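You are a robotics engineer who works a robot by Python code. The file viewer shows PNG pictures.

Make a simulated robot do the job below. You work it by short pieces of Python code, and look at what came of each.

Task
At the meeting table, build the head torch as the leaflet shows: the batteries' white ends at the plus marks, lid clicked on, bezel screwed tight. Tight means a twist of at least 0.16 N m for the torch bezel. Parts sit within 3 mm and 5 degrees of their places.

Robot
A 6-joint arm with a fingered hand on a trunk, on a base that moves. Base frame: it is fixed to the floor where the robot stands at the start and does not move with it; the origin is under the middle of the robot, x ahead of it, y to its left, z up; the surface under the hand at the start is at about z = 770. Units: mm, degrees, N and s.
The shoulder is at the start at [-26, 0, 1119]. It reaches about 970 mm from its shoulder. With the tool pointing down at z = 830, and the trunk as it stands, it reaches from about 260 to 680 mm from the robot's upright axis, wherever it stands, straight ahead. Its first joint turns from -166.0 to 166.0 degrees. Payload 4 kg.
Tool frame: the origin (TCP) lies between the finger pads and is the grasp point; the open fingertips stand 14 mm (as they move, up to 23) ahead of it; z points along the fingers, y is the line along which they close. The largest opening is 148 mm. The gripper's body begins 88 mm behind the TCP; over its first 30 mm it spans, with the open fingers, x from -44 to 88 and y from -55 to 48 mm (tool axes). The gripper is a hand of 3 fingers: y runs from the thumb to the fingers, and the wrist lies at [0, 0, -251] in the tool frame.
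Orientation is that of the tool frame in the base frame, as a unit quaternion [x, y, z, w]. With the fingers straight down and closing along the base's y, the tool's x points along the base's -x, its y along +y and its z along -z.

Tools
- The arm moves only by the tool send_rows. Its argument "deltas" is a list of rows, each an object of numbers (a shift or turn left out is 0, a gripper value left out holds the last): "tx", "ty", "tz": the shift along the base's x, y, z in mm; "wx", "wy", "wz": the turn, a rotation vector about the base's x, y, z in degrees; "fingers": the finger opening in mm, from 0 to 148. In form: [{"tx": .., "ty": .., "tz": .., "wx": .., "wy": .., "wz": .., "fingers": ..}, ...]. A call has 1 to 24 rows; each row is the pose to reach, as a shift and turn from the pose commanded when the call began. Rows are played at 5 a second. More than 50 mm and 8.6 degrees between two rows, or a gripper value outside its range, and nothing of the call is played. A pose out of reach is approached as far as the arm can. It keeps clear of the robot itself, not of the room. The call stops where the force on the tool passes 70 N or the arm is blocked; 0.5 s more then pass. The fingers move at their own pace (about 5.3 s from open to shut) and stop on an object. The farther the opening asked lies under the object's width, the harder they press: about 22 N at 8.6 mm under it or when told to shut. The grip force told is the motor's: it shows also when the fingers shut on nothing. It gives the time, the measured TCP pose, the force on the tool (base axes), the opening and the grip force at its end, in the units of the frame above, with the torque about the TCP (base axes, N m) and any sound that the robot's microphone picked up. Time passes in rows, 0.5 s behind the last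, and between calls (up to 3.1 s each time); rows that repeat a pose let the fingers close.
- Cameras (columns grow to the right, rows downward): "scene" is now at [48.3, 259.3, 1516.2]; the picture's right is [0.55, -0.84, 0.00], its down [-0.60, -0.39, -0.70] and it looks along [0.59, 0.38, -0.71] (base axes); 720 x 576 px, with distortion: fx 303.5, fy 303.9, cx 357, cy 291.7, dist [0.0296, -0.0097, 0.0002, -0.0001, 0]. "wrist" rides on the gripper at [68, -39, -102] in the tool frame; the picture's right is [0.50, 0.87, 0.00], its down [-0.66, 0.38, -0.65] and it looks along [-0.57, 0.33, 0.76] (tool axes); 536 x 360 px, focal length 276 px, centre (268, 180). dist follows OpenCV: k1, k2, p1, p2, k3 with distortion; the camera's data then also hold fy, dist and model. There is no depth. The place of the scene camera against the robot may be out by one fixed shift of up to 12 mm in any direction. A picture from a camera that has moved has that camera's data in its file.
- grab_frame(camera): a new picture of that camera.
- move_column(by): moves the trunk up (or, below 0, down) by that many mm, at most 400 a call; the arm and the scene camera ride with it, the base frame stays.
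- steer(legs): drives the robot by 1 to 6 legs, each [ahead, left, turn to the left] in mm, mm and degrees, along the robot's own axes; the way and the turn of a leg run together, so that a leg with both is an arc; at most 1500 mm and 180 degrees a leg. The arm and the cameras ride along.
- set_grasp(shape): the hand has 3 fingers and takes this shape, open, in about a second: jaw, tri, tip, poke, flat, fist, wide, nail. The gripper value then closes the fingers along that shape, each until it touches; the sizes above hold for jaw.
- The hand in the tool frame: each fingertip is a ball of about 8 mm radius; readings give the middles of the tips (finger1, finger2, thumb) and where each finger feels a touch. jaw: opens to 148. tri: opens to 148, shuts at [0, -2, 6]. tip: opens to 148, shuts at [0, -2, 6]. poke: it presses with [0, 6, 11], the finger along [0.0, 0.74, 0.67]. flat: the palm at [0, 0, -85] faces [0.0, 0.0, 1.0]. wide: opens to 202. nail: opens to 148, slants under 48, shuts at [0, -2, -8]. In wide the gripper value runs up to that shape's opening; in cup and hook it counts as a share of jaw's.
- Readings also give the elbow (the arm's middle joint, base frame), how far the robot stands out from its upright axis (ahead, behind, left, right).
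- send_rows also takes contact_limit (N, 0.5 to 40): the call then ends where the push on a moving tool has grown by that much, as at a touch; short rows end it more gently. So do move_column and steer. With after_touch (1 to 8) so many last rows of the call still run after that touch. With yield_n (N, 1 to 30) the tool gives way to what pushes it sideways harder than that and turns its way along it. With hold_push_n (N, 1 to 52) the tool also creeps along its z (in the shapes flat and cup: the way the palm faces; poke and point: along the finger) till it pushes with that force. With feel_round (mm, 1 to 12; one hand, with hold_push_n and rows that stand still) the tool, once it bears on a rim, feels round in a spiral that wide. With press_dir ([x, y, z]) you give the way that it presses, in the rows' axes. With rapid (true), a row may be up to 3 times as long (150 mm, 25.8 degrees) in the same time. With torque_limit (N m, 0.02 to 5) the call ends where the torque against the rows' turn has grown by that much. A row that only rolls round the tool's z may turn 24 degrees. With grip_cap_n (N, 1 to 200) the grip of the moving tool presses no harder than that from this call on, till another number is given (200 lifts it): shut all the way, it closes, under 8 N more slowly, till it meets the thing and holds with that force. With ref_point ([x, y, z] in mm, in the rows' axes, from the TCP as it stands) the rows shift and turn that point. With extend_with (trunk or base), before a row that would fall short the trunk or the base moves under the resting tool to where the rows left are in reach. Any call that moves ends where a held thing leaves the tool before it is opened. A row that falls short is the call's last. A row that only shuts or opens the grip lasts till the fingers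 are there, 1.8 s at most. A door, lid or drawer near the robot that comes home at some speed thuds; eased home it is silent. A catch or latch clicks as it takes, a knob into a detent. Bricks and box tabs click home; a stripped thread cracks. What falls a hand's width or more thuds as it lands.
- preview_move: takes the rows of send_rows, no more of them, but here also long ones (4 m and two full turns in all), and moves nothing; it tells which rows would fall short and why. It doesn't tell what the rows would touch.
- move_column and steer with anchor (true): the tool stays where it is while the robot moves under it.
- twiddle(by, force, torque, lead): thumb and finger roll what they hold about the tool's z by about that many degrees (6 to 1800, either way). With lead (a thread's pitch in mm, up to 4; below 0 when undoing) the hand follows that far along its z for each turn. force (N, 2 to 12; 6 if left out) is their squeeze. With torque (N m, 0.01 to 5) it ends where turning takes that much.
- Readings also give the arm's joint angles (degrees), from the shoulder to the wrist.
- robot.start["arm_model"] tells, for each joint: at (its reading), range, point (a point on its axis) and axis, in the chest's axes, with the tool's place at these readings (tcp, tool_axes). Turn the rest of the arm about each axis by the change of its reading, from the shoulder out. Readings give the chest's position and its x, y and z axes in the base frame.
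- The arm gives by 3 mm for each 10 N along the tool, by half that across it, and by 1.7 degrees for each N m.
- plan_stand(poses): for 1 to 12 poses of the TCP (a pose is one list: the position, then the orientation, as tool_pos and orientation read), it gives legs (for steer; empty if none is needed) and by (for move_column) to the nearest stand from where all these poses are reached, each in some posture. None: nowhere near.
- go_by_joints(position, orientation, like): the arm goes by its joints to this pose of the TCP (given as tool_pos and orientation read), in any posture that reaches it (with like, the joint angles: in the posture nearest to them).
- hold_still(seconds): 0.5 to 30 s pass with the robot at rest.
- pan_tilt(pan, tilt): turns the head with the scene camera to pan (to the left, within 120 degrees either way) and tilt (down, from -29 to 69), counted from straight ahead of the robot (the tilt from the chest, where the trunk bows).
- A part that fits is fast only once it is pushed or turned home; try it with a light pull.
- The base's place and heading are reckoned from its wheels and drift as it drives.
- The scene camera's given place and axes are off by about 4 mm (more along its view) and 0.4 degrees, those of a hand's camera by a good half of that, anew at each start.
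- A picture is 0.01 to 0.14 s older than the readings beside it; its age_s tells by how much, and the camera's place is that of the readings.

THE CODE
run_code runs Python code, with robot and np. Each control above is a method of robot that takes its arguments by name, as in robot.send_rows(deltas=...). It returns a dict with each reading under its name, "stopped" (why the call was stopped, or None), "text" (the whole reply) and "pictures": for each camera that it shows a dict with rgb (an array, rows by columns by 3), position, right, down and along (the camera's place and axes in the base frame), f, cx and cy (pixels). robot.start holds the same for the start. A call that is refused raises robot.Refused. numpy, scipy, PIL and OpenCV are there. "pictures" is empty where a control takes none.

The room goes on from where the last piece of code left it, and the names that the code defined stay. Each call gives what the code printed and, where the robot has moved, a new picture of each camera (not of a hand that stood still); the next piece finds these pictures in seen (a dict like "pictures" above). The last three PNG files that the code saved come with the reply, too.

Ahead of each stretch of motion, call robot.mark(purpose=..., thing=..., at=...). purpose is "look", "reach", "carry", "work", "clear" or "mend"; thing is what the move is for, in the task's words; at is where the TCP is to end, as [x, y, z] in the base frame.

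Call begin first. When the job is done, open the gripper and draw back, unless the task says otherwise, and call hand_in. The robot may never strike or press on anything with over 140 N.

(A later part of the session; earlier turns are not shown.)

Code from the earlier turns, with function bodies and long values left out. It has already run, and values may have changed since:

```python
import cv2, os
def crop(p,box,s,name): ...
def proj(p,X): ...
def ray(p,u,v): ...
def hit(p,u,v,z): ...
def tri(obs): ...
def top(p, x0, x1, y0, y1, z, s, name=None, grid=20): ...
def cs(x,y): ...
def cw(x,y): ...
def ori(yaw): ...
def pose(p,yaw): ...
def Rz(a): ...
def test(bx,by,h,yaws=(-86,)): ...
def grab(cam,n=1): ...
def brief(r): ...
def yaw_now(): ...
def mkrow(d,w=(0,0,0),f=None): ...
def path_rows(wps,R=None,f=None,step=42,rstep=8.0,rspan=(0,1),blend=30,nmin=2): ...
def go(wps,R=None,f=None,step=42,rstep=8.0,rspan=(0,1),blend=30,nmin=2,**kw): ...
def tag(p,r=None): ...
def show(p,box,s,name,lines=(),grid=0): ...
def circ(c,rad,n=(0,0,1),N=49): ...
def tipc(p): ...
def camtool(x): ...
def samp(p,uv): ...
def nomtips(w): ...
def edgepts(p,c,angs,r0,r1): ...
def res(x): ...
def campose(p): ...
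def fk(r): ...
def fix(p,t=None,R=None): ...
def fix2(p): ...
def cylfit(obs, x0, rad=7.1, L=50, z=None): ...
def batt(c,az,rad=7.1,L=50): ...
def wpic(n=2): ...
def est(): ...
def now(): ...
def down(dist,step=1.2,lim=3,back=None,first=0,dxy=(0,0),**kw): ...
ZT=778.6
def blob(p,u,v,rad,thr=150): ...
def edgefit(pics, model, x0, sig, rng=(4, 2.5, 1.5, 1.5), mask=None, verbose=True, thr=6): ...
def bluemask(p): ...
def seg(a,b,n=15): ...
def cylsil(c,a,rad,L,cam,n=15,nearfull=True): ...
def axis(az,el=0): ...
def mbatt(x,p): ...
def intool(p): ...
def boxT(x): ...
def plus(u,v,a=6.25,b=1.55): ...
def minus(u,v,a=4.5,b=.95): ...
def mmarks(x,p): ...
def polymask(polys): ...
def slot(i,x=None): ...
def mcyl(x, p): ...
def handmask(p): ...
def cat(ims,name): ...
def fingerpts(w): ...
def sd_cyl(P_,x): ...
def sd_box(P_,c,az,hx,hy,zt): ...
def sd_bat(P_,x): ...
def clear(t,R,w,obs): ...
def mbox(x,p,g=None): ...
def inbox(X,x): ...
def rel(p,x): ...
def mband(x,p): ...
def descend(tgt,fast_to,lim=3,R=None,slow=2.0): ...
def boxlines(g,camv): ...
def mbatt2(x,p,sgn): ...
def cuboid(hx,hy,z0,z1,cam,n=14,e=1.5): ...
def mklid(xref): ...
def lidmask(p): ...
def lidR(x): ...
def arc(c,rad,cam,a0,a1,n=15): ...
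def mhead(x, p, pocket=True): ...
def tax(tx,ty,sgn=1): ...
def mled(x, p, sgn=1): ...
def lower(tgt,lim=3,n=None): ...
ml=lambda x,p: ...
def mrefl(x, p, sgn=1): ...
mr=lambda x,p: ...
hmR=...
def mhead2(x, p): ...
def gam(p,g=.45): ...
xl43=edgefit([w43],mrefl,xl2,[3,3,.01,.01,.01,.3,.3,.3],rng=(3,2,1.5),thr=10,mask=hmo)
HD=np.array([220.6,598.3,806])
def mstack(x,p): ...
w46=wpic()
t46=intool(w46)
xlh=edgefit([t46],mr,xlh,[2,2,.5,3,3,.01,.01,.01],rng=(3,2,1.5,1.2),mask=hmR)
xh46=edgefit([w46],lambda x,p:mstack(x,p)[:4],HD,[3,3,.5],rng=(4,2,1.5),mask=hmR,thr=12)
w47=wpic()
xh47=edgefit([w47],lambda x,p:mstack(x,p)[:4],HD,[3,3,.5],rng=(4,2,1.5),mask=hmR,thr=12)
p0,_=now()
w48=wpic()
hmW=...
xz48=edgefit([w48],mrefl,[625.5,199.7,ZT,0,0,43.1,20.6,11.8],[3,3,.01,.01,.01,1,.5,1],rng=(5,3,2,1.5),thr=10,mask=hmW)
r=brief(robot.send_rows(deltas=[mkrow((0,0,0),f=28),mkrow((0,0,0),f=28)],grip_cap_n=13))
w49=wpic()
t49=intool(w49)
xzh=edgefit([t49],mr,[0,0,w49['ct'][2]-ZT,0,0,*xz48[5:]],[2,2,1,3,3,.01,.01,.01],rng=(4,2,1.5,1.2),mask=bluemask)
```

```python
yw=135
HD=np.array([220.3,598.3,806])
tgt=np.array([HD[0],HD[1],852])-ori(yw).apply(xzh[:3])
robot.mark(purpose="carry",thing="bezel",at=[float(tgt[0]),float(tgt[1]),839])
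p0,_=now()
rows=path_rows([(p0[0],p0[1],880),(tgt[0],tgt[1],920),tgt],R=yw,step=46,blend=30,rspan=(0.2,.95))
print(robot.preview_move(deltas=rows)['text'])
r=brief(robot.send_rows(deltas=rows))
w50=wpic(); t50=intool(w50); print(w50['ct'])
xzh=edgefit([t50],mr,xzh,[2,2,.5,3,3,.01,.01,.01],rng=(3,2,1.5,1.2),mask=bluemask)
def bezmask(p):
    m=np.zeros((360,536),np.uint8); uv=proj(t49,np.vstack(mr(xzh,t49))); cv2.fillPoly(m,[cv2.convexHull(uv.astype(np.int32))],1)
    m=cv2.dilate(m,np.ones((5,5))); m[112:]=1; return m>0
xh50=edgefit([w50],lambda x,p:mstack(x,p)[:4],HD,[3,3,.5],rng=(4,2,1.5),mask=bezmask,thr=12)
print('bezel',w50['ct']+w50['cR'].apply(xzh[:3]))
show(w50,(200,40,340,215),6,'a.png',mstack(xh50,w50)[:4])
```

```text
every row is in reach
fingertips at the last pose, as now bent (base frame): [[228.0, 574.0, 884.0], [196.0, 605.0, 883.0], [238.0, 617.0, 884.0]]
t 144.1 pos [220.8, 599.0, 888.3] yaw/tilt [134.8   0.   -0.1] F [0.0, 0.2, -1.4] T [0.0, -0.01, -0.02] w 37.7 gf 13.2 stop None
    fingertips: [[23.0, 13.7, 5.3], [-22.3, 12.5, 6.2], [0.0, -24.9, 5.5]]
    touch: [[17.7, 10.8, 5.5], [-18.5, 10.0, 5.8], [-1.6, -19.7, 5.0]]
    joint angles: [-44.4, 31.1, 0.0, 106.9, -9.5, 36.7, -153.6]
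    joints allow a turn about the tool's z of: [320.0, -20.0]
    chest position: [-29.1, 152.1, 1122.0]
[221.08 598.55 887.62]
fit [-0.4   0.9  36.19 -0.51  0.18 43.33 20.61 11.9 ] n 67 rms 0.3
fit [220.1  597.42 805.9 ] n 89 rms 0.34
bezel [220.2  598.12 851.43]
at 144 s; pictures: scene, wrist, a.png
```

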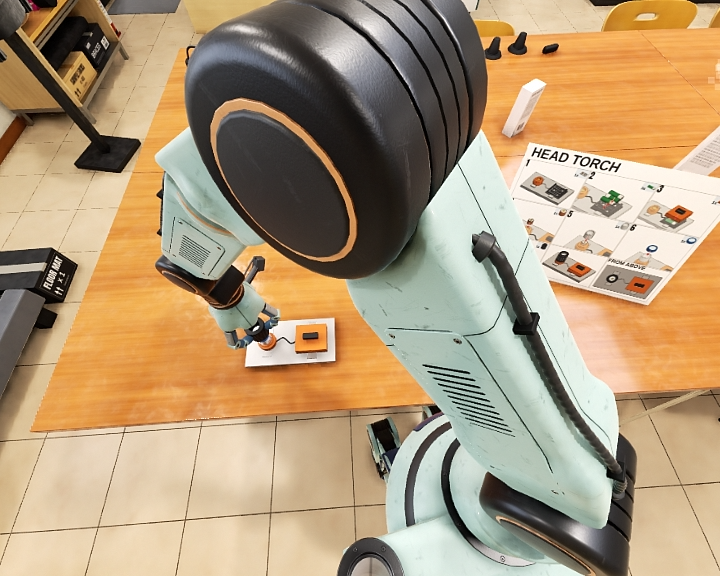

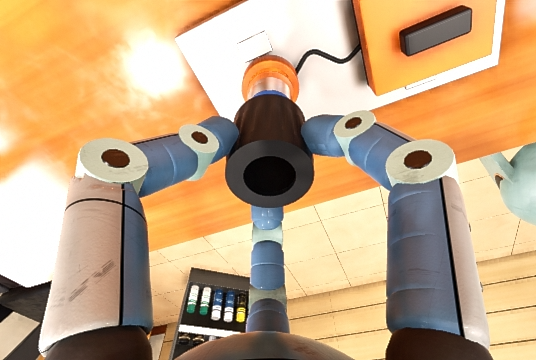

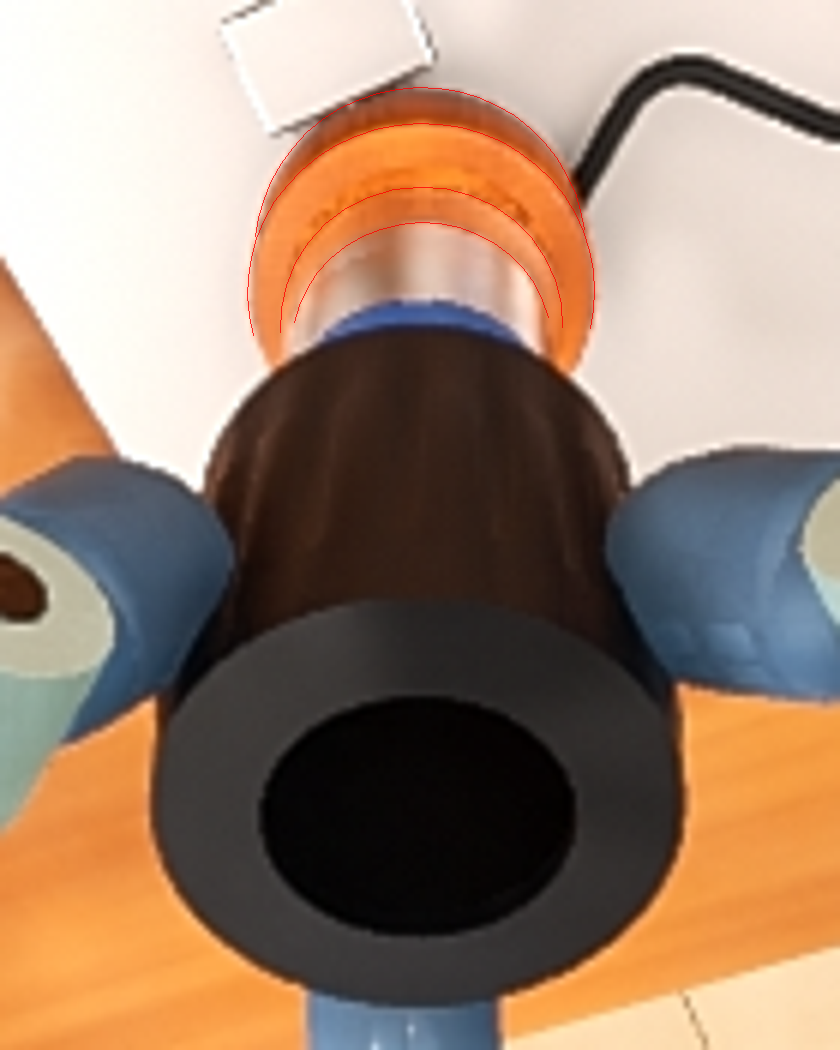

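```python
r=brief(robot.send_rows(deltas=[mkrow((-0.15,-0.55,-z)) for z in (3,7,10,12,14,16,19,23,27,31,35,38,40)],contact_limit=2.5))
w51=wpic(); t51=intool(w51); print(w51['ct'])
xzh=edgefit([t51],mr,xzh,[2,2,.5,3,3,.01,.01,.01],rng=(3,2,1.5,1.2),mask=bluemask)
xh51=edgefit([w51],lambda x,p:mstack(x,p)[:3],HD,[3,3,.5],rng=(4,2,1.5),mask=bezmask,thr=12)
print('bezel',w51['ct']+w51['cR'].apply(xzh[:3]))
show(w51,(200,60,340,215),6,'a.png',mstack(xh51,w51)[:3])
```

```text
t 147.1 pos [219.9, 598.6, 848.3] yaw/tilt [134.8   0.   -0.1] F [0.1, -0.4, 0.2] T [0.0, -0.03, -0.01] w 37.7 gf 12.9 stop None
    fingertips: [[23.0, 13.7, 5.3], [-22.8, 11.9, 4.9], [0.0, -24.9, 5.5]]
    touch: [[19.3, 10.0, 4.9], [-18.7, 10.4, 4.9], [-1.1, -19.9, 4.9]]
    joint angles: [-44.0, 35.6, 0.0, 107.1, -10.7, 32.0, -152.6]
    joints allow a turn about the tool's z of: [320.0, -20.0]
    chest position: [-29.1, 152.2, 1122.0]
[220.1  598.67 847.44]
fit [-0.21  0.85 36.11 -0.51  0.19 43.33 20.61 11.9 ] n 68 rms 0.33
fit [219.77 598.02 805.97] n 45 rms 0.34
bezel [219.42 598.18 811.33]
at 147 s; pictures: scene, wrist, a.png
```

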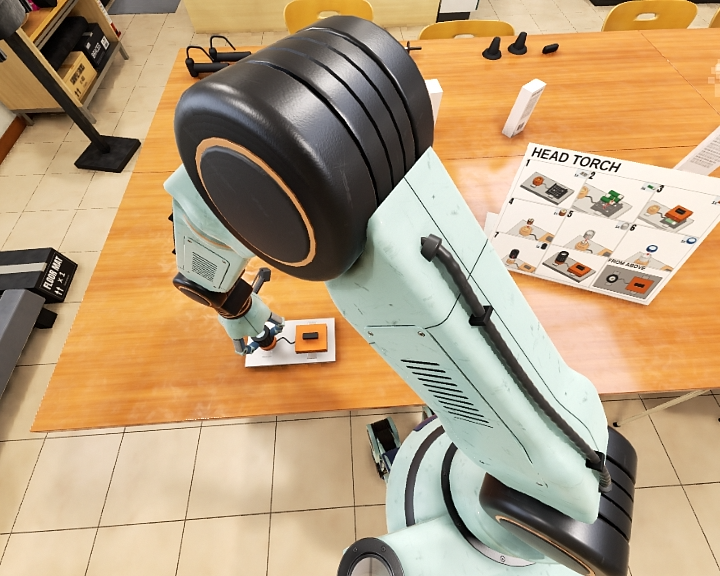

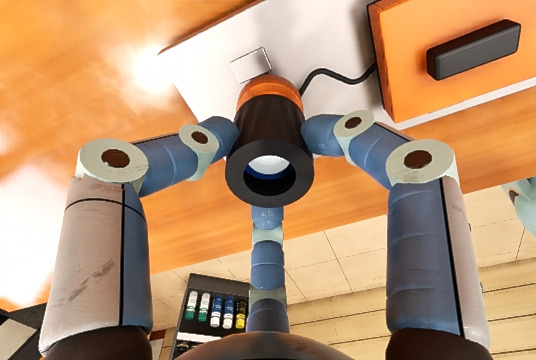

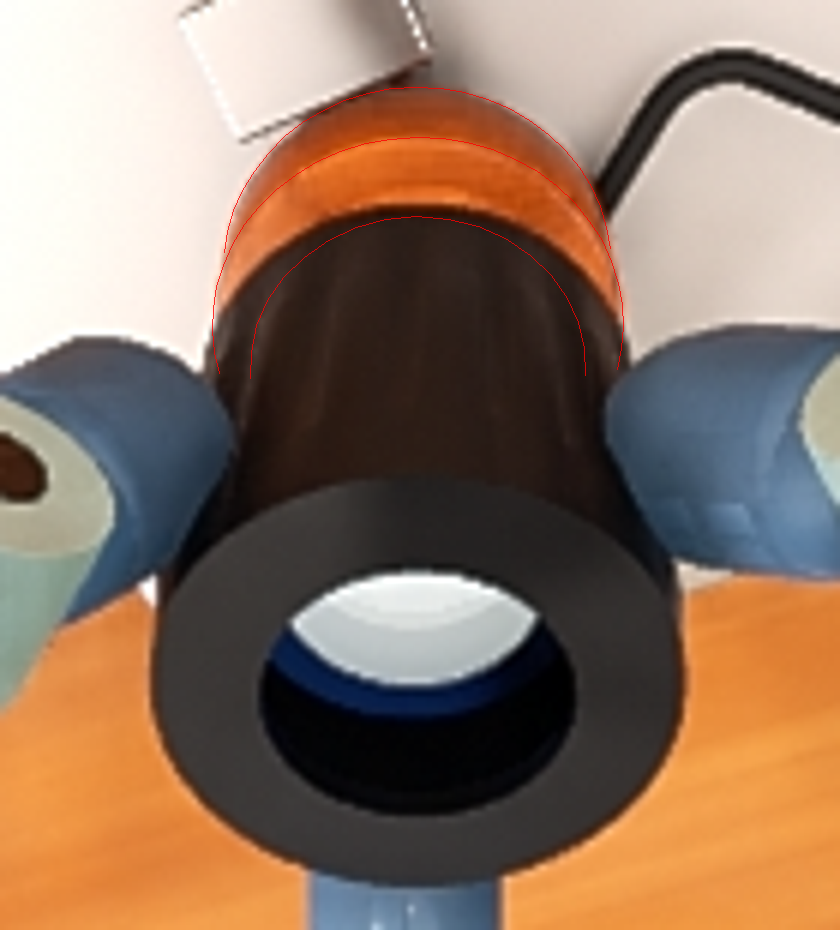

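```python
r=down(15,step=1.0,first=3,lim=3.5,dxy=(0.25,-0.15))
def bezstate(name=None):
    global xzh
    w=wpic(); t=intool(w)
    xzh=edgefit([t],mr,xzh,[2,2,.5,3,3,.01,.01,.01],rng=(3,2,1.5,1.2),mask=bluemask)
    xh_=edgefit([w],lambda x,p:mstack(x,p)[1:3],HD,[3,3,.2],rng=(4,2,1.5),mask=bezmask,thr=12)
    print('tcp',w['ct'],'bezel',w['ct']+w['cR'].apply(xzh[:3]))
    if name: show(w,(200,60,340,215),6,name)
    return w
w52=bezstate('a.png')
```

```text
t 149.0 pos [220.6, 599.3, 841.1] yaw/tilt [134.8   0.   -0.1] F [0.6, 0.8, -1.8] T [0.03, 0.02, 0.01] w 37.7 gf 12.8 stop stopped in row 7: the force on the tool changed by as much as was asked; the commanded pose now lies on the row's line, as far along as the tool got
    fingertips: [[23.0, 13.7, 5.3], [-22.8, 11.9, 4.9], [0.0, -24.9, 5.5]]
    touch: [[18.0, 9.8, 5.8], [-17.5, 10.1, 5.2], [-0.9, -20.4, 4.4]]
    joint angles: [-43.8, 36.6, 0.0, 107.1, -10.9, 31.1, -152.5]
    joints allow a turn about the tool's z of: [320.0, -20.0]
    chest position: [-29.1, 152.2, 1121.9]
    stopped in row 7: the force on the tool changed by as much as was asked; the commanded pose now lies on the row's line, as far along as the tool got
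fit [-0.18  0.83 36.32 -0.55  0.16 43.33 20.61 11.91] n 59 rms 0.32
fit [219.67 598.22 805.98] n 36 rms 0.38
tcp [220.56 598.58 840.44] bezel [219.91 598.06 804.12]
at 149 s; pictures: scene, wrist, a.png
```

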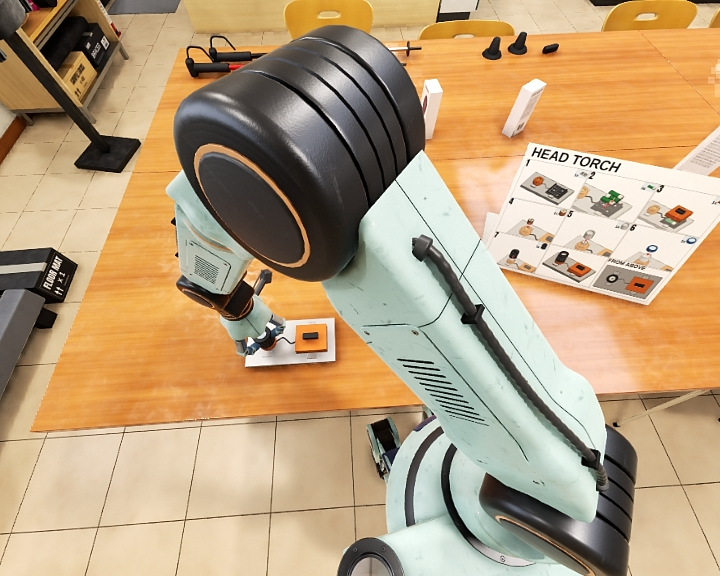

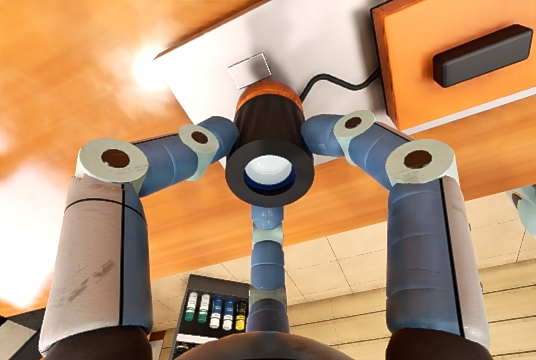

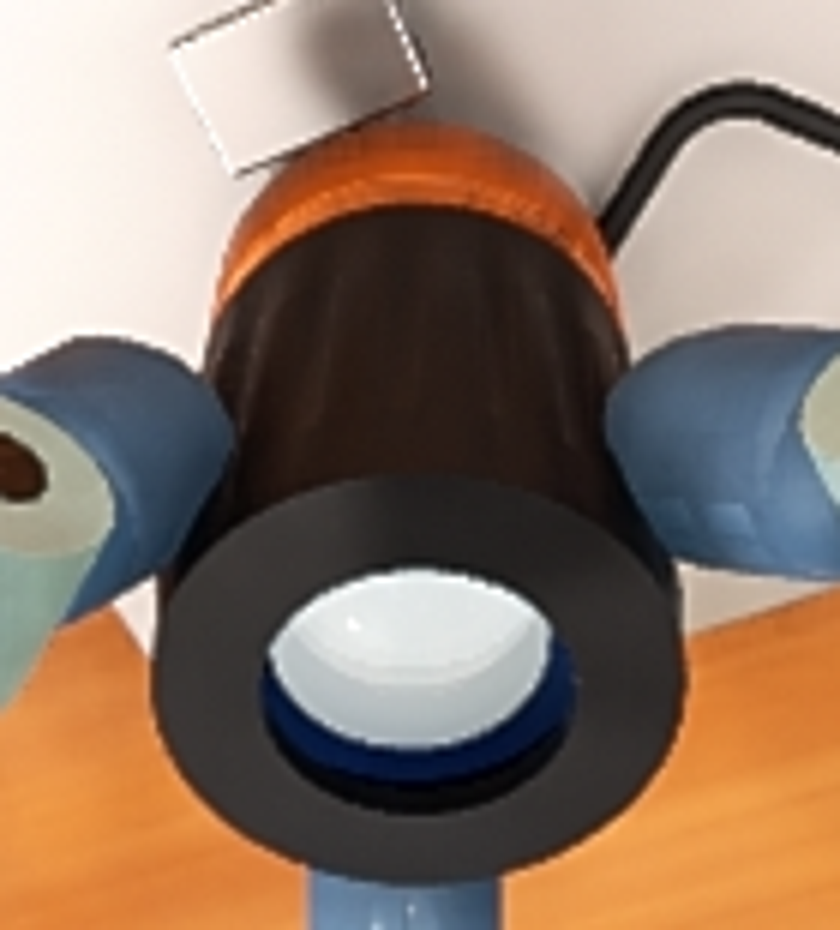

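```python
robot.mark(purpose="work",thing="bezel",at=[220.5,598.5,835])
def screw(total,step,tl=0.2,push=3):
    p0,Rn=now(); c=Rn.apply([xzh[0]*.8,xzh[1]*.8,0]); n=int(np.ceil(total/step))
    rows=[mkrow((0,0,0),(0,0,-total*(i+1)/n)) for i in range(n)]
    kw=dict(deltas=rows,torque_limit=tl,hold_push_n=push)
    try: return brief(robot.send_rows(ref_point=[float(c[0]),float(c[1]),0.],**kw))
    except robot.Refused as e:
        print('refused',e); return brief(robot.send_rows(**kw))
r=screw(180,12)
w53=bezstate('a.png')
```

```text
t 152.4 pos [220.4, 596.7, 839.2] yaw/tilt [-44.9  -0.2   0.2] F [-1.1, -0.9, 0.3] T [0.0, 0.05, 0.08] w 37.5 gf 13.1 stop None
    fingertips: [[23.0, 13.7, 5.3], [-22.1, 12.9, 4.8], [0.0, -24.9, 5.5]]
    touch: [[19.8, 9.7, 4.6], [-18.8, 10.4, 4.9], [-0.7, -20.2, 4.7]]
    joint angles: [-43.8, 36.5, 0.0, 107.6, -11.1, 30.4, 27.5]
    joints allow a turn about the tool's z of: [140.0, -200.0]
    chest position: [-29.2, 152.1, 1121.9]
fit [-0.14  0.75 36.24 -0.57  0.48 43.33 20.61 11.91] n 69 rms 0.35
fit [221.23 597.03 805.98] n 35 rms 0.38
tcp [220.51 596.53 838.76] bezel [221.24 597.11 802.53]
at 152 s; pictures: scene, wrist, a.png
```

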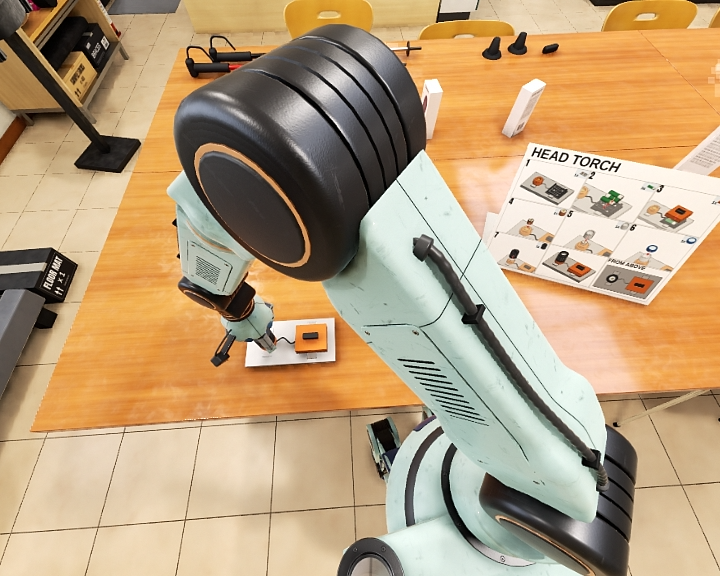

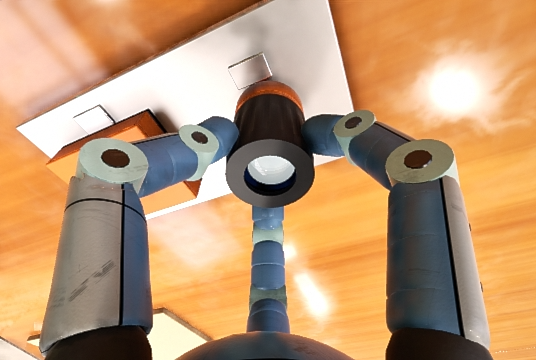

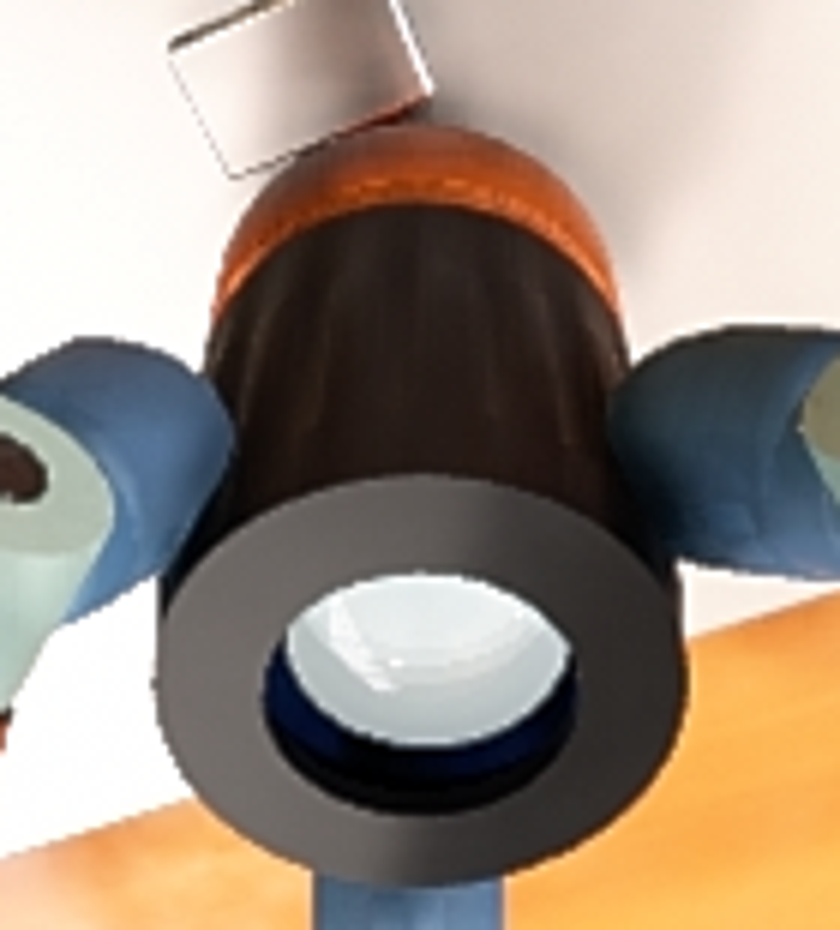

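```python
r=screw(135,8,tl=0.17)
w54=bezstate('a.png')
```

```text
t 156.2 pos [220.4, 598.5, 838.2] yaw/tilt [-180.    -0.2    0.1] F [-0.4, -0.2, 3.4] T [0.0, -0.06, 0.05] w 37.5 gf 12.3 stop None
    fingertips: [[23.0, 13.7, 5.3], [-23.2, 11.9, 4.9], [0.0, -24.9, 5.5]]
    touch: [[17.4, 9.8, 4.9], [-17.7, 9.9, 4.5], [-0.7, -19.3, 5.1]]
    joint angles: [-43.9, 36.7, 0.0, 107.2, -11.2, 30.6, 162.6]
    joints allow a turn about the tool's z of: [10.0, -330.0]
    chest position: [-29.2, 152.0, 1122.0]
fit [-0.46  1.01 36.19 -0.33  0.06 43.33 20.61 11.91] n 56 rms 0.34
fit [220.18 597.54 805.98] n 28 rms 0.46
tcp [220.3  598.6  838.13] bezel [219.99 597.65 801.94]
at 156 s; pictures: scene, wrist, a.png
```

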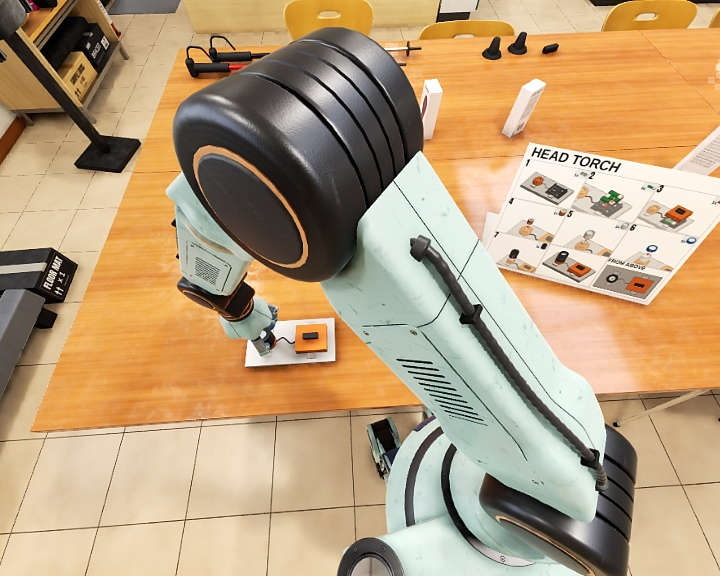

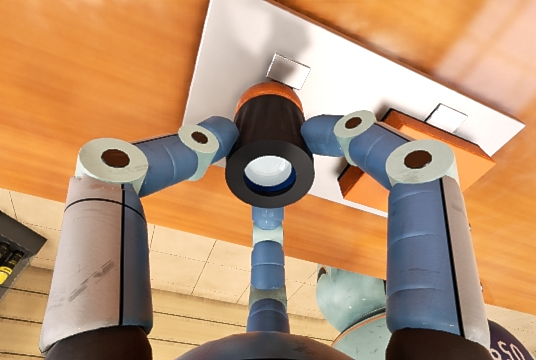

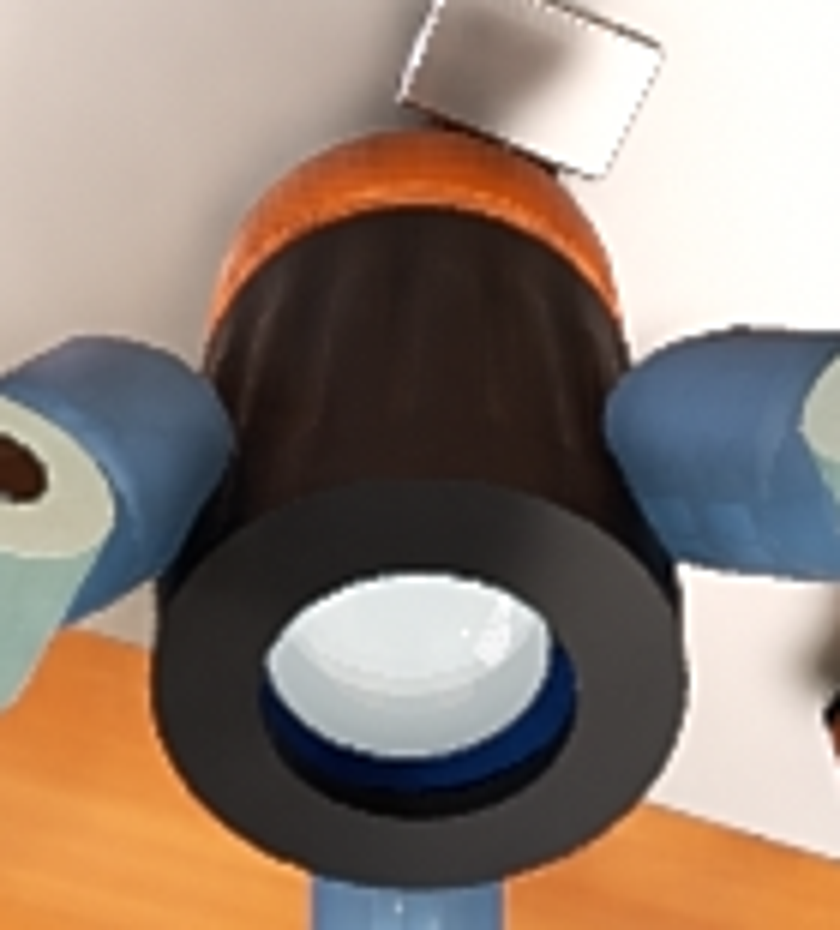

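```python
def rewind(total):
    p0,Rn=now(); c=Rn.apply([xzh[0]*.8,xzh[1]*.8,0]); n=int(np.ceil(total/22))
    brief(robot.send_rows(deltas=[mkrow((0,0,0.8),f=52)]))
    a=np.r_[8,8+(total-16)*(np.arange(n)+1)/n,total]
    brief(robot.send_rows(deltas=[mkrow((0,0,0),(0,0,x)) for x in a],ref_point=[float(c[0]),float(c[1]),0.]))
    return brief(robot.send_rows(deltas=[mkrow((0,0,0),f=28),mkrow((0,0,0),f=28)],grip_cap_n=13))
r=rewind(322)
w55=bezstate()
r=screw(160,8,tl=0.19)
w56=bezstate('a.png')
```

```text
t 157.1 pos [220.4, 598.4, 838.1] yaw/tilt [-179.8   -0.2    0. ] F [0.4, -0.2, -0.2] T [0.01, -0.01, 0.0] w 52.8 gf 0.0 stop None
    fingertips: [[29.5, 17.2, 6.1], [-29.9, 17.3, 5.9], [0.4, -33.9, 5.6]]
    joint angles: [-43.9, 36.7, 0.0, 107.2, -11.2, 30.6, 162.5]
    joints allow a turn about the tool's z of: [10.0, -330.0]
    chest position: [-29.2, 152.1, 1121.9]
t 160.9 pos [221.0, 597.5, 839.0] yaw/tilt [142.3   0.   -0.4] F [-1.0, -0.9, -0.5] T [0.01, 0.01, 0.03] w 53.2 gf 0.1 stop None
    fingertips: [[29.4, 16.9, 5.3], [-29.9, 17.3, 5.9], [0.4, -33.9, 5.6]]
    joint angles: [-43.8, 36.9, 0.0, 106.8, -11.0, 31.5, -159.9]
    joints allow a turn about the tool's z of: [330.0, -10.0]
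    chest position: [-29.2, 152.1, 1122.0]
t 162.2 pos [220.4, 597.8, 838.3] yaw/tilt [142.1   0.1  -0.6] F [-0.3, 1.1, 0.4] T [-0.02, -0.01, 0.0] w 39.1 gf 9.0 stop None
    mean force: [-0.03, 0.37, 0.12]
    fingertips: [[21.2, 13.2, 4.5], [-22.9, 13.3, 4.4], [-0.6, -25.8, 4.7]]
    touch: [[17.9, 9.7, 5.9], [-18.2, 10.5, 5.5], [0.5, -20.1, 5.2]]
    joint angles: [-43.8, 36.9, 0.0, 106.8, -11.0, 31.4, -159.7]
    joints allow a turn about the tool's z of: [330.0, -10.0]
    chest position: [-29.2, 152.3, 1122.0]
fit [-0.94  0.14 36.01 -0.31  0.66 43.33 20.61 11.91] n 54 rms 0.31
fit [220.   597.77 805.99] n 29 rms 0.3
tcp [220.96 597.62 838.38] bezel [220.17 597.74 802.37]
t 166.6 pos [219.0, 598.4, 837.3] yaw/tilt [-18.3  -0.1   0.2] F [-0.4, 0.6, 2.9] T [0.02, 0.05, 0.04] w 40.6 gf 12.7 stop None
    fingertips: [[21.4, 12.3, 3.1], [-22.4, 11.7, 4.7], [-0.6, -25.8, 4.7]]
    touch: [[17.1, 9.8, 3.4], [-17.4, 10.1, 4.3], [-0.1, -20.5, 5.4]]
    joint angles: [-43.8, 36.9, 0.0, 107.4, -11.0, 30.1, 0.7]
    joints allow a turn about the tool's z of: [170.0, -170.0]
    chest position: [-29.2, 152.0, 1122.0]
fit [-1.06  0.02 35.27 -0.76  0.71 43.33 20.61 11.91] n 61 rms 0.31
fit [220.3  598.23 805.98] n 23 rms 0.37
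tcp [219.29 598.47 836.38] bezel [220.4  598.31 801.11]
at 167 s; pictures: scene, wrist, a.png
```

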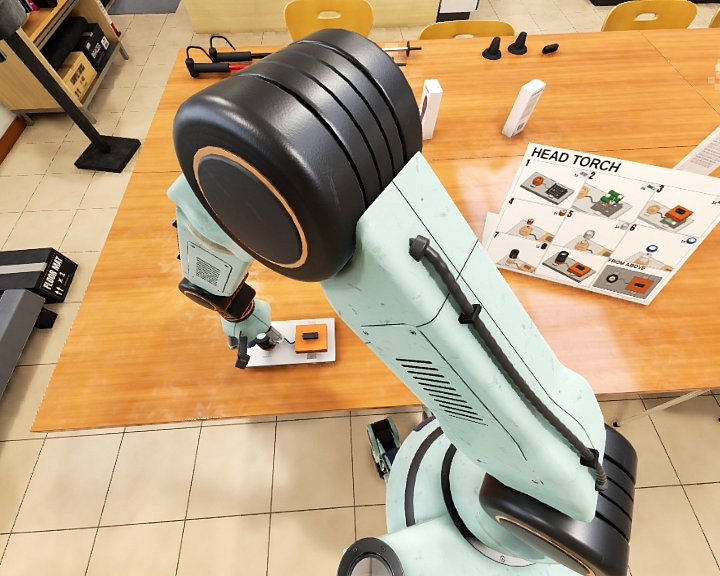

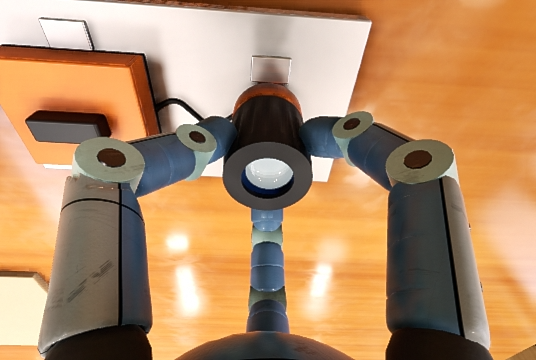

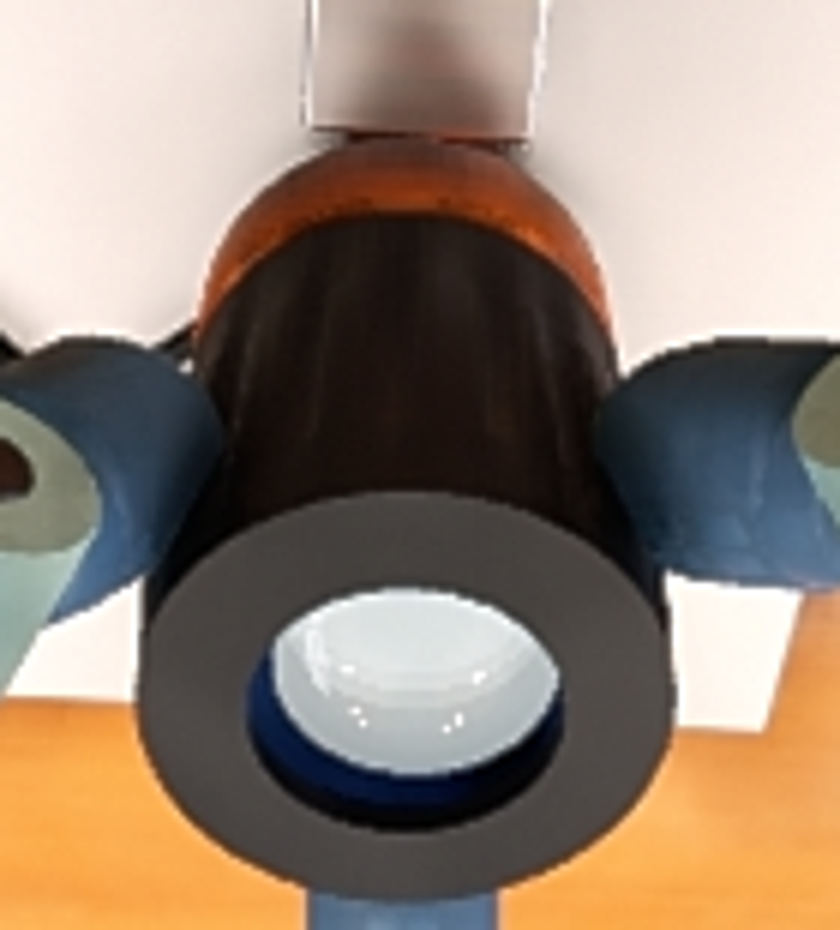

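```python
r=screw(163,8,tl=0.17)
w57=bezstate('a.png')
```

```text
t 171.2 pos [220.6, 598.5, 836.7] yaw/tilt [179.1  -0.2  -0.1] F [0.5, -2.5, 3.1] T [0.03, 0.01, 0.05] w 40.6 gf 12.9 stop None
    fingertips: [[21.4, 12.3, 3.1], [-22.4, 11.7, 4.7], [-0.6, -25.8, 4.7]]
    touch: [[17.9, 8.6, 3.8], [-18.3, 9.9, 4.4], [0.1, -19.4, 4.9]]
    joint angles: [-43.8, 37.1, 0.0, 107.1, -11.3, 30.5, 163.6]
    joints allow a turn about the tool's z of: [10.0, -330.0]
    chest position: [-27.9, 152.2, 1123.1]
fit [-0.95  0.25 35.14 -0.41  0.28 43.33 20.61 11.91] n 55 rms 0.32
fit [220.24 597.96 805.99] n 21 rms 0.28
tcp [221.16 598.26 835.72] bezel [220.35 598.   800.58]
at 171 s; pictures: scene, wrist, a.png
```

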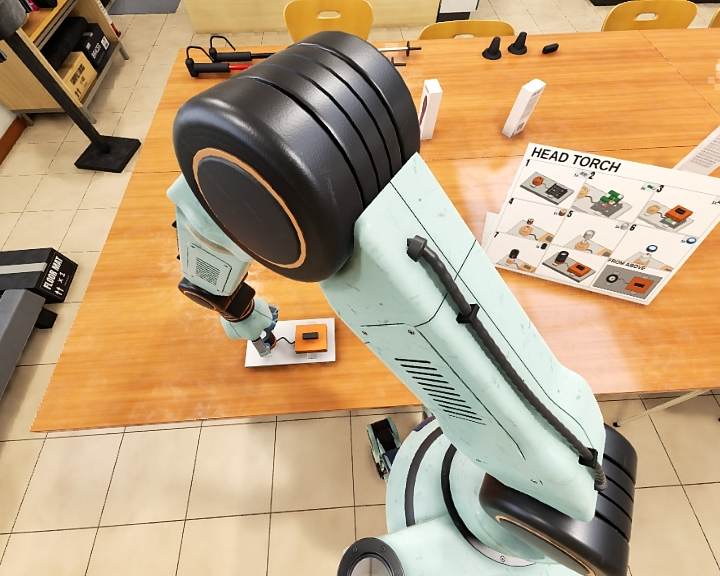

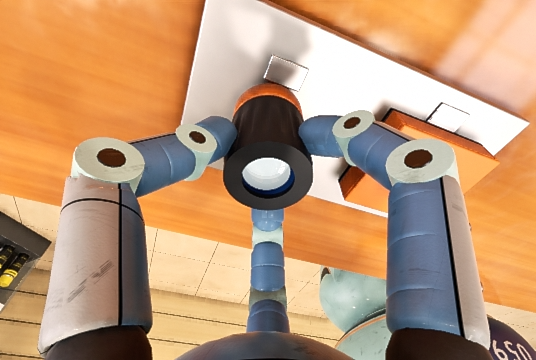

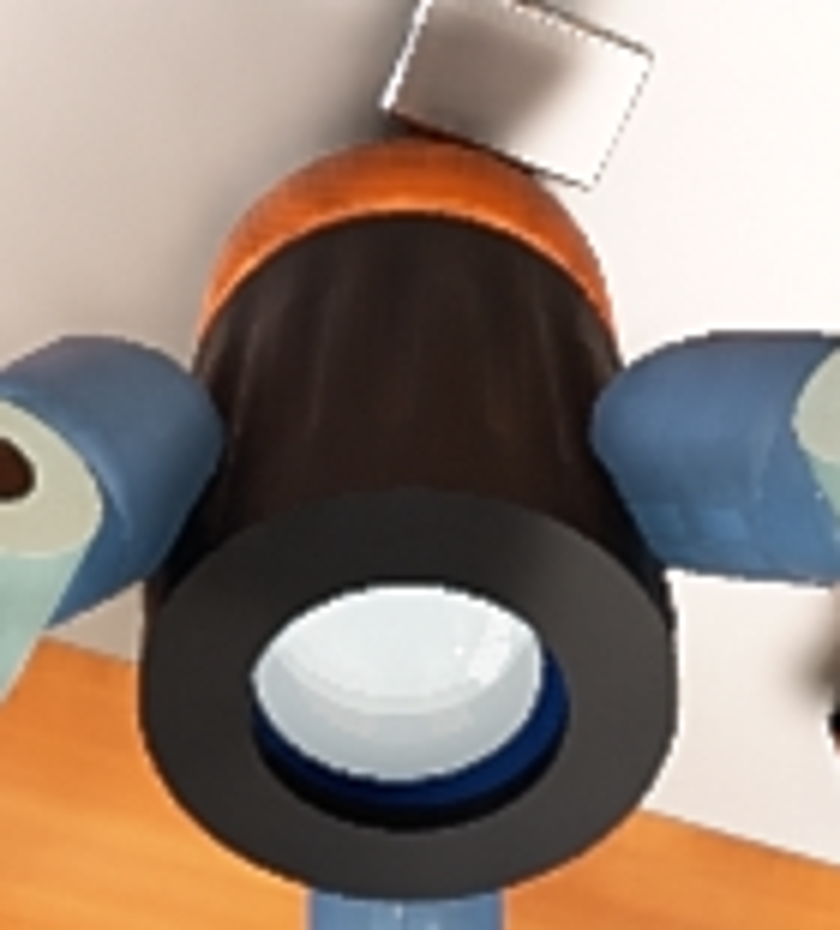

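```python
r=rewind(323)
w58=bezstate()
r=screw(165,7.5,tl=0.19)
if r['stopped'] is None and r['ft_torque'][2]<0.12:
    r=screw(158,7,tl=0.16)
w59=bezstate('a.png')
```

```text
t 172.5 pos [220.2, 599.3, 837.3] yaw/tilt [179.3  -0.2  -0. ] F [-0.4, 0.0, -0.1] T [0.01, 0.02, 0.01] w 50.7 gf 0.0 stop None
    fingertips: [[29.9, 16.9, 5.7], [-29.5, 16.6, 6.1], [-0.2, -33.1, 5.8]]
    joint angles: [-43.8, 37.1, 0.0, 107.1, -11.2, 30.5, 163.4]
    joints allow a turn about the tool's z of: [10.0, -330.0]
    chest position: [-27.9, 152.6, 1123.1]
t 176.3 pos [219.9, 598.1, 836.5] yaw/tilt [142.4   0.   -0.1] F [-0.1, 0.3, 0.6] T [-0.02, 0.01, -0.01] w 52.0 gf 0.0 stop None
    fingertips: [[30.6, 17.3, 6.1], [-29.5, 16.6, 6.1], [0.5, -34.5, 6.3]]
    joint angles: [-43.7, 37.1, 0.0, 107.1, -10.9, 30.6, -160.1]
    joints allow a turn about the tool's z of: [330.0, -10.0]
    chest position: [-27.9, 152.7, 1123.1]
t 177.7 pos [220.0, 598.3, 836.4] yaw/tilt [142.3   0.   -0. ] F [-0.9, 0.5, 0.2] T [0.01, -0.03, 0.02] w 38.3 gf 8.6 stop None
    mean force: [0.09, 0.24, 0.15]
    fingertips: [[22.3, 12.3, 5.2], [-23.2, 12.2, 4.5], [0.3, -26.2, 6.6]]
    touch: [[16.9, 11.4, 5.3], [-18.7, 10.2, 5.1], [1.1, -21.0, 5.6]]
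    joint angles: [-43.7, 37.1, 0.0, 107.1, -10.9, 30.5, -160.0]
    joints allow a turn about the tool's z of: [330.0, -10.0]
    chest position: [-27.9, 152.7, 1123.1]
fit [-0.73  0.5  35.   -0.56  0.2  43.33 20.61 11.91] n 56 rms 0.31
fit [220.27 597.58 806.  ] n 26 rms 0.38
tcp [221.26 597.57 836.34] bezel [220.39 597.6  801.34]
t 182.5 pos [219.6, 597.6, 834.2] yaw/tilt [-22.8  -0.    0.1] F [0.2, 0.7, 2.7] T [-0.05, -0.05, 0.02] w 38.9 gf 12.6 stop None
    fingertips: [[22.3, 12.3, 5.2], [-23.2, 12.2, 4.5], [0.5, -25.9, 5.3]]
    touch: [[17.3, 11.5, 5.3], [-18.9, 10.2, 5.2], [1.7, -21.2, 4.6]]
    joint angles: [-43.8, 37.2, 0.0, 107.3, -10.9, 30.1, 5.3]
    joints allow a turn about the tool's z of: [160.0, -170.0]
    chest position: [-27.9, 152.5, 1123.1]
t 187.6 pos [221.1, 597.6, 833.8] yaw/tilt [179.2   0.   -0. ] F [0.9, -0.5, 3.8] T [0.05, 0.03, 0.07] w 38.2 gf 12.9 stop None
    fingertips: [[22.3, 12.3, 5.2], [-23.2, 12.5, 5.8], [0.5, -25.9, 5.3]]
    touch: [[16.2, 9.6, 4.9], [-19.1, 9.6, 5.3], [0.3, -21.8, 4.2]]
    joint angles: [-43.8, 37.3, 0.0, 107.1, -11.3, 30.4, 163.5]
    joints allow a turn about the tool's z of: [10.0, -330.0]
    chest position: [-27.9, 152.4, 1123.1]
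fit [-0.86  0.15 34.55 -0.58  0.28 43.33 20.61 11.92] n 58 rms 0.33
fit [220.41 597.73 805.99] n 21 rms 0.33
tcp [221.34 597.82 833.76] bezel [220.57 597.64 799.21]
at 188 s; pictures: scene, wrist, a.png
```

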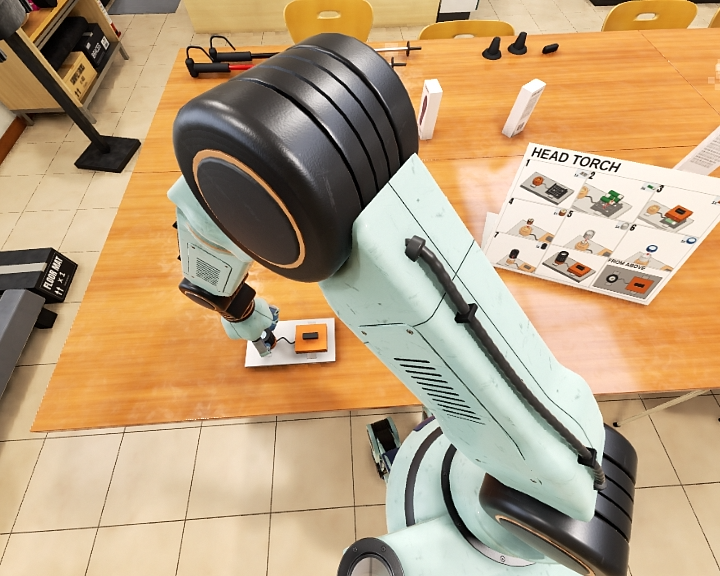

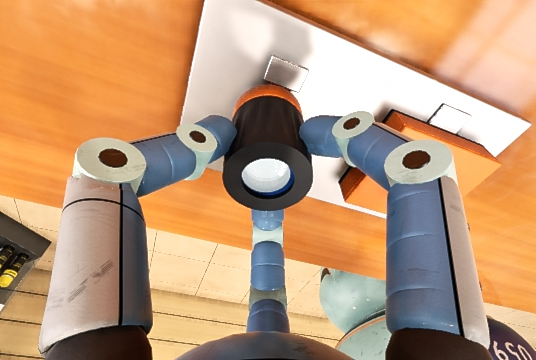

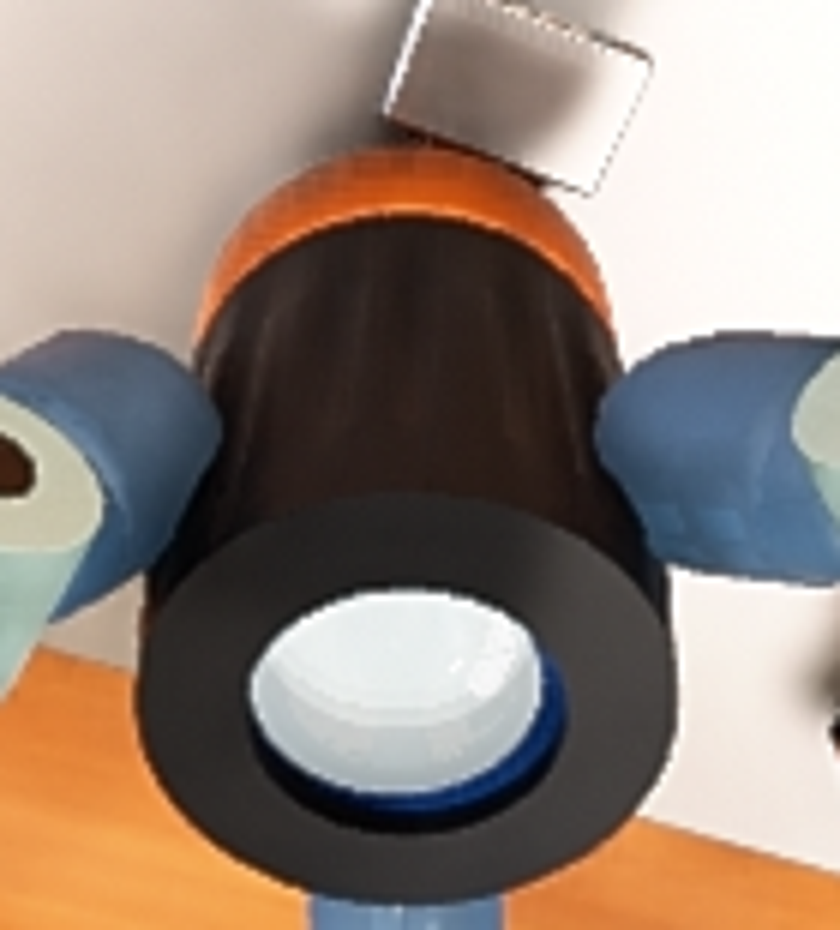

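```python
r=rewind(300)
w60=bezstate()
r=screw(144,6,tl=0.2)
if r['stopped'] is None and r['ft_torque'][2]<0.11:
    r=screw(144,6,tl=0.16)
w61=bezstate('a.png')
```

```text
t 188.6 pos [221.0, 597.9, 833.8] yaw/tilt [179.2   0.   -0. ] F [-1.2, 0.1, 0.9] T [0.02, -0.01, 0.01] w 52.2 gf 0.1 stop None
    fingertips: [[29.5, 17.7, 6.2], [-30.3, 16.1, 5.7], [0.4, -34.2, 6.1]]
    joint angles: [-43.8, 37.3, 0.0, 107.1, -11.3, 30.4, 163.5]
    joints allow a turn about the tool's z of: [10.0, -330.0]
    chest position: [-27.9, 152.6, 1123.0]
t 192.2 pos [221.1, 597.8, 834.1] yaw/tilt [119.3   0.1  -0.5] F [-0.8, 0.5, 0.2] T [0.0, 0.02, -0.02] w 52.8 gf 0.2 stop None
    fingertips: [[29.5, 17.7, 6.2], [-30.1, 16.9, 6.1], [0.4, -34.2, 6.1]]
    joint angles: [-43.7, 37.4, 0.0, 106.7, -10.7, 31.0, -137.1]
    joints allow a turn about the tool's z of: [310.0, -30.0]
    chest position: [-27.8, 152.6, 1123.1]
t 193.5 pos [221.1, 597.9, 833.3] yaw/tilt [119.1   0.2  -0.4] F [0.5, 1.0, 0.3] T [0.01, 0.0, 0.02] w 39.6 gf 13.2 stop None
    mean force: [0.3, 0.04, 0.03]
    fingertips: [[21.9, 12.7, 4.6], [-23.3, 13.0, 4.3], [0.3, -25.6, 4.5]]
    touch: [[16.8, 11.2, 5.1], [-18.1, 9.8, 5.1], [1.2, -20.2, 4.8]]
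    joint angles: [-43.7, 37.5, 0.0, 106.7, -10.8, 30.9, -136.9]
    joints allow a turn about the tool's z of: [310.0, -30.0]
    chest position: [-26.7, 152.2, 1123.7]
fit [-0.89  0.53 33.85 -0.27  0.59 43.33 20.61 11.92] n 64 rms 0.35
fit [220.2  598.33 805.99] n 22 rms 0.42
tcp [221.13 597.95 833.35] bezel [220.12 598.28 799.5 ]
t 198.2 pos [220.6, 598.5, 833.3] yaw/tilt [5.3 0.1 0.3] F [0.5, -0.4, 1.5] T [0.02, 0.0, 0.2] w 40.4 gf 12.8 stop stopped in row 20: the torque grew by the amount asked; the commanded pose is now the measured one
    fingertips: [[23.5, 11.0, 5.5], [-22.5, 13.6, 5.4], [0.1, -25.8, 4.7]]
    touch: [[18.5, 10.6, 4.6], [-18.3, 10.3, 4.8], [0.3, -20.9, 5.1]]
    joint angles: [-43.6, 37.4, 0.0, 107.3, -10.7, 29.8, -23.2]
    joints allow a turn about the tool's z of: [190.0, -150.0]
    chest position: [-26.8, 152.0, 1123.6]
    stopped in row 20: the torque grew by the amount asked; the commanded pose is now the measured one
fit [-0.55  0.03 33.21 -0.37  0.58 43.33 20.61 11.92] n 74 rms 0.34
fit [220.46 598.32 806.  ] n 19 rms 0.3
tcp [220.1  598.16 831.91] bezel [220.57 598.37 798.7 ]
at 198 s; pictures: scene, wrist, a.png
```

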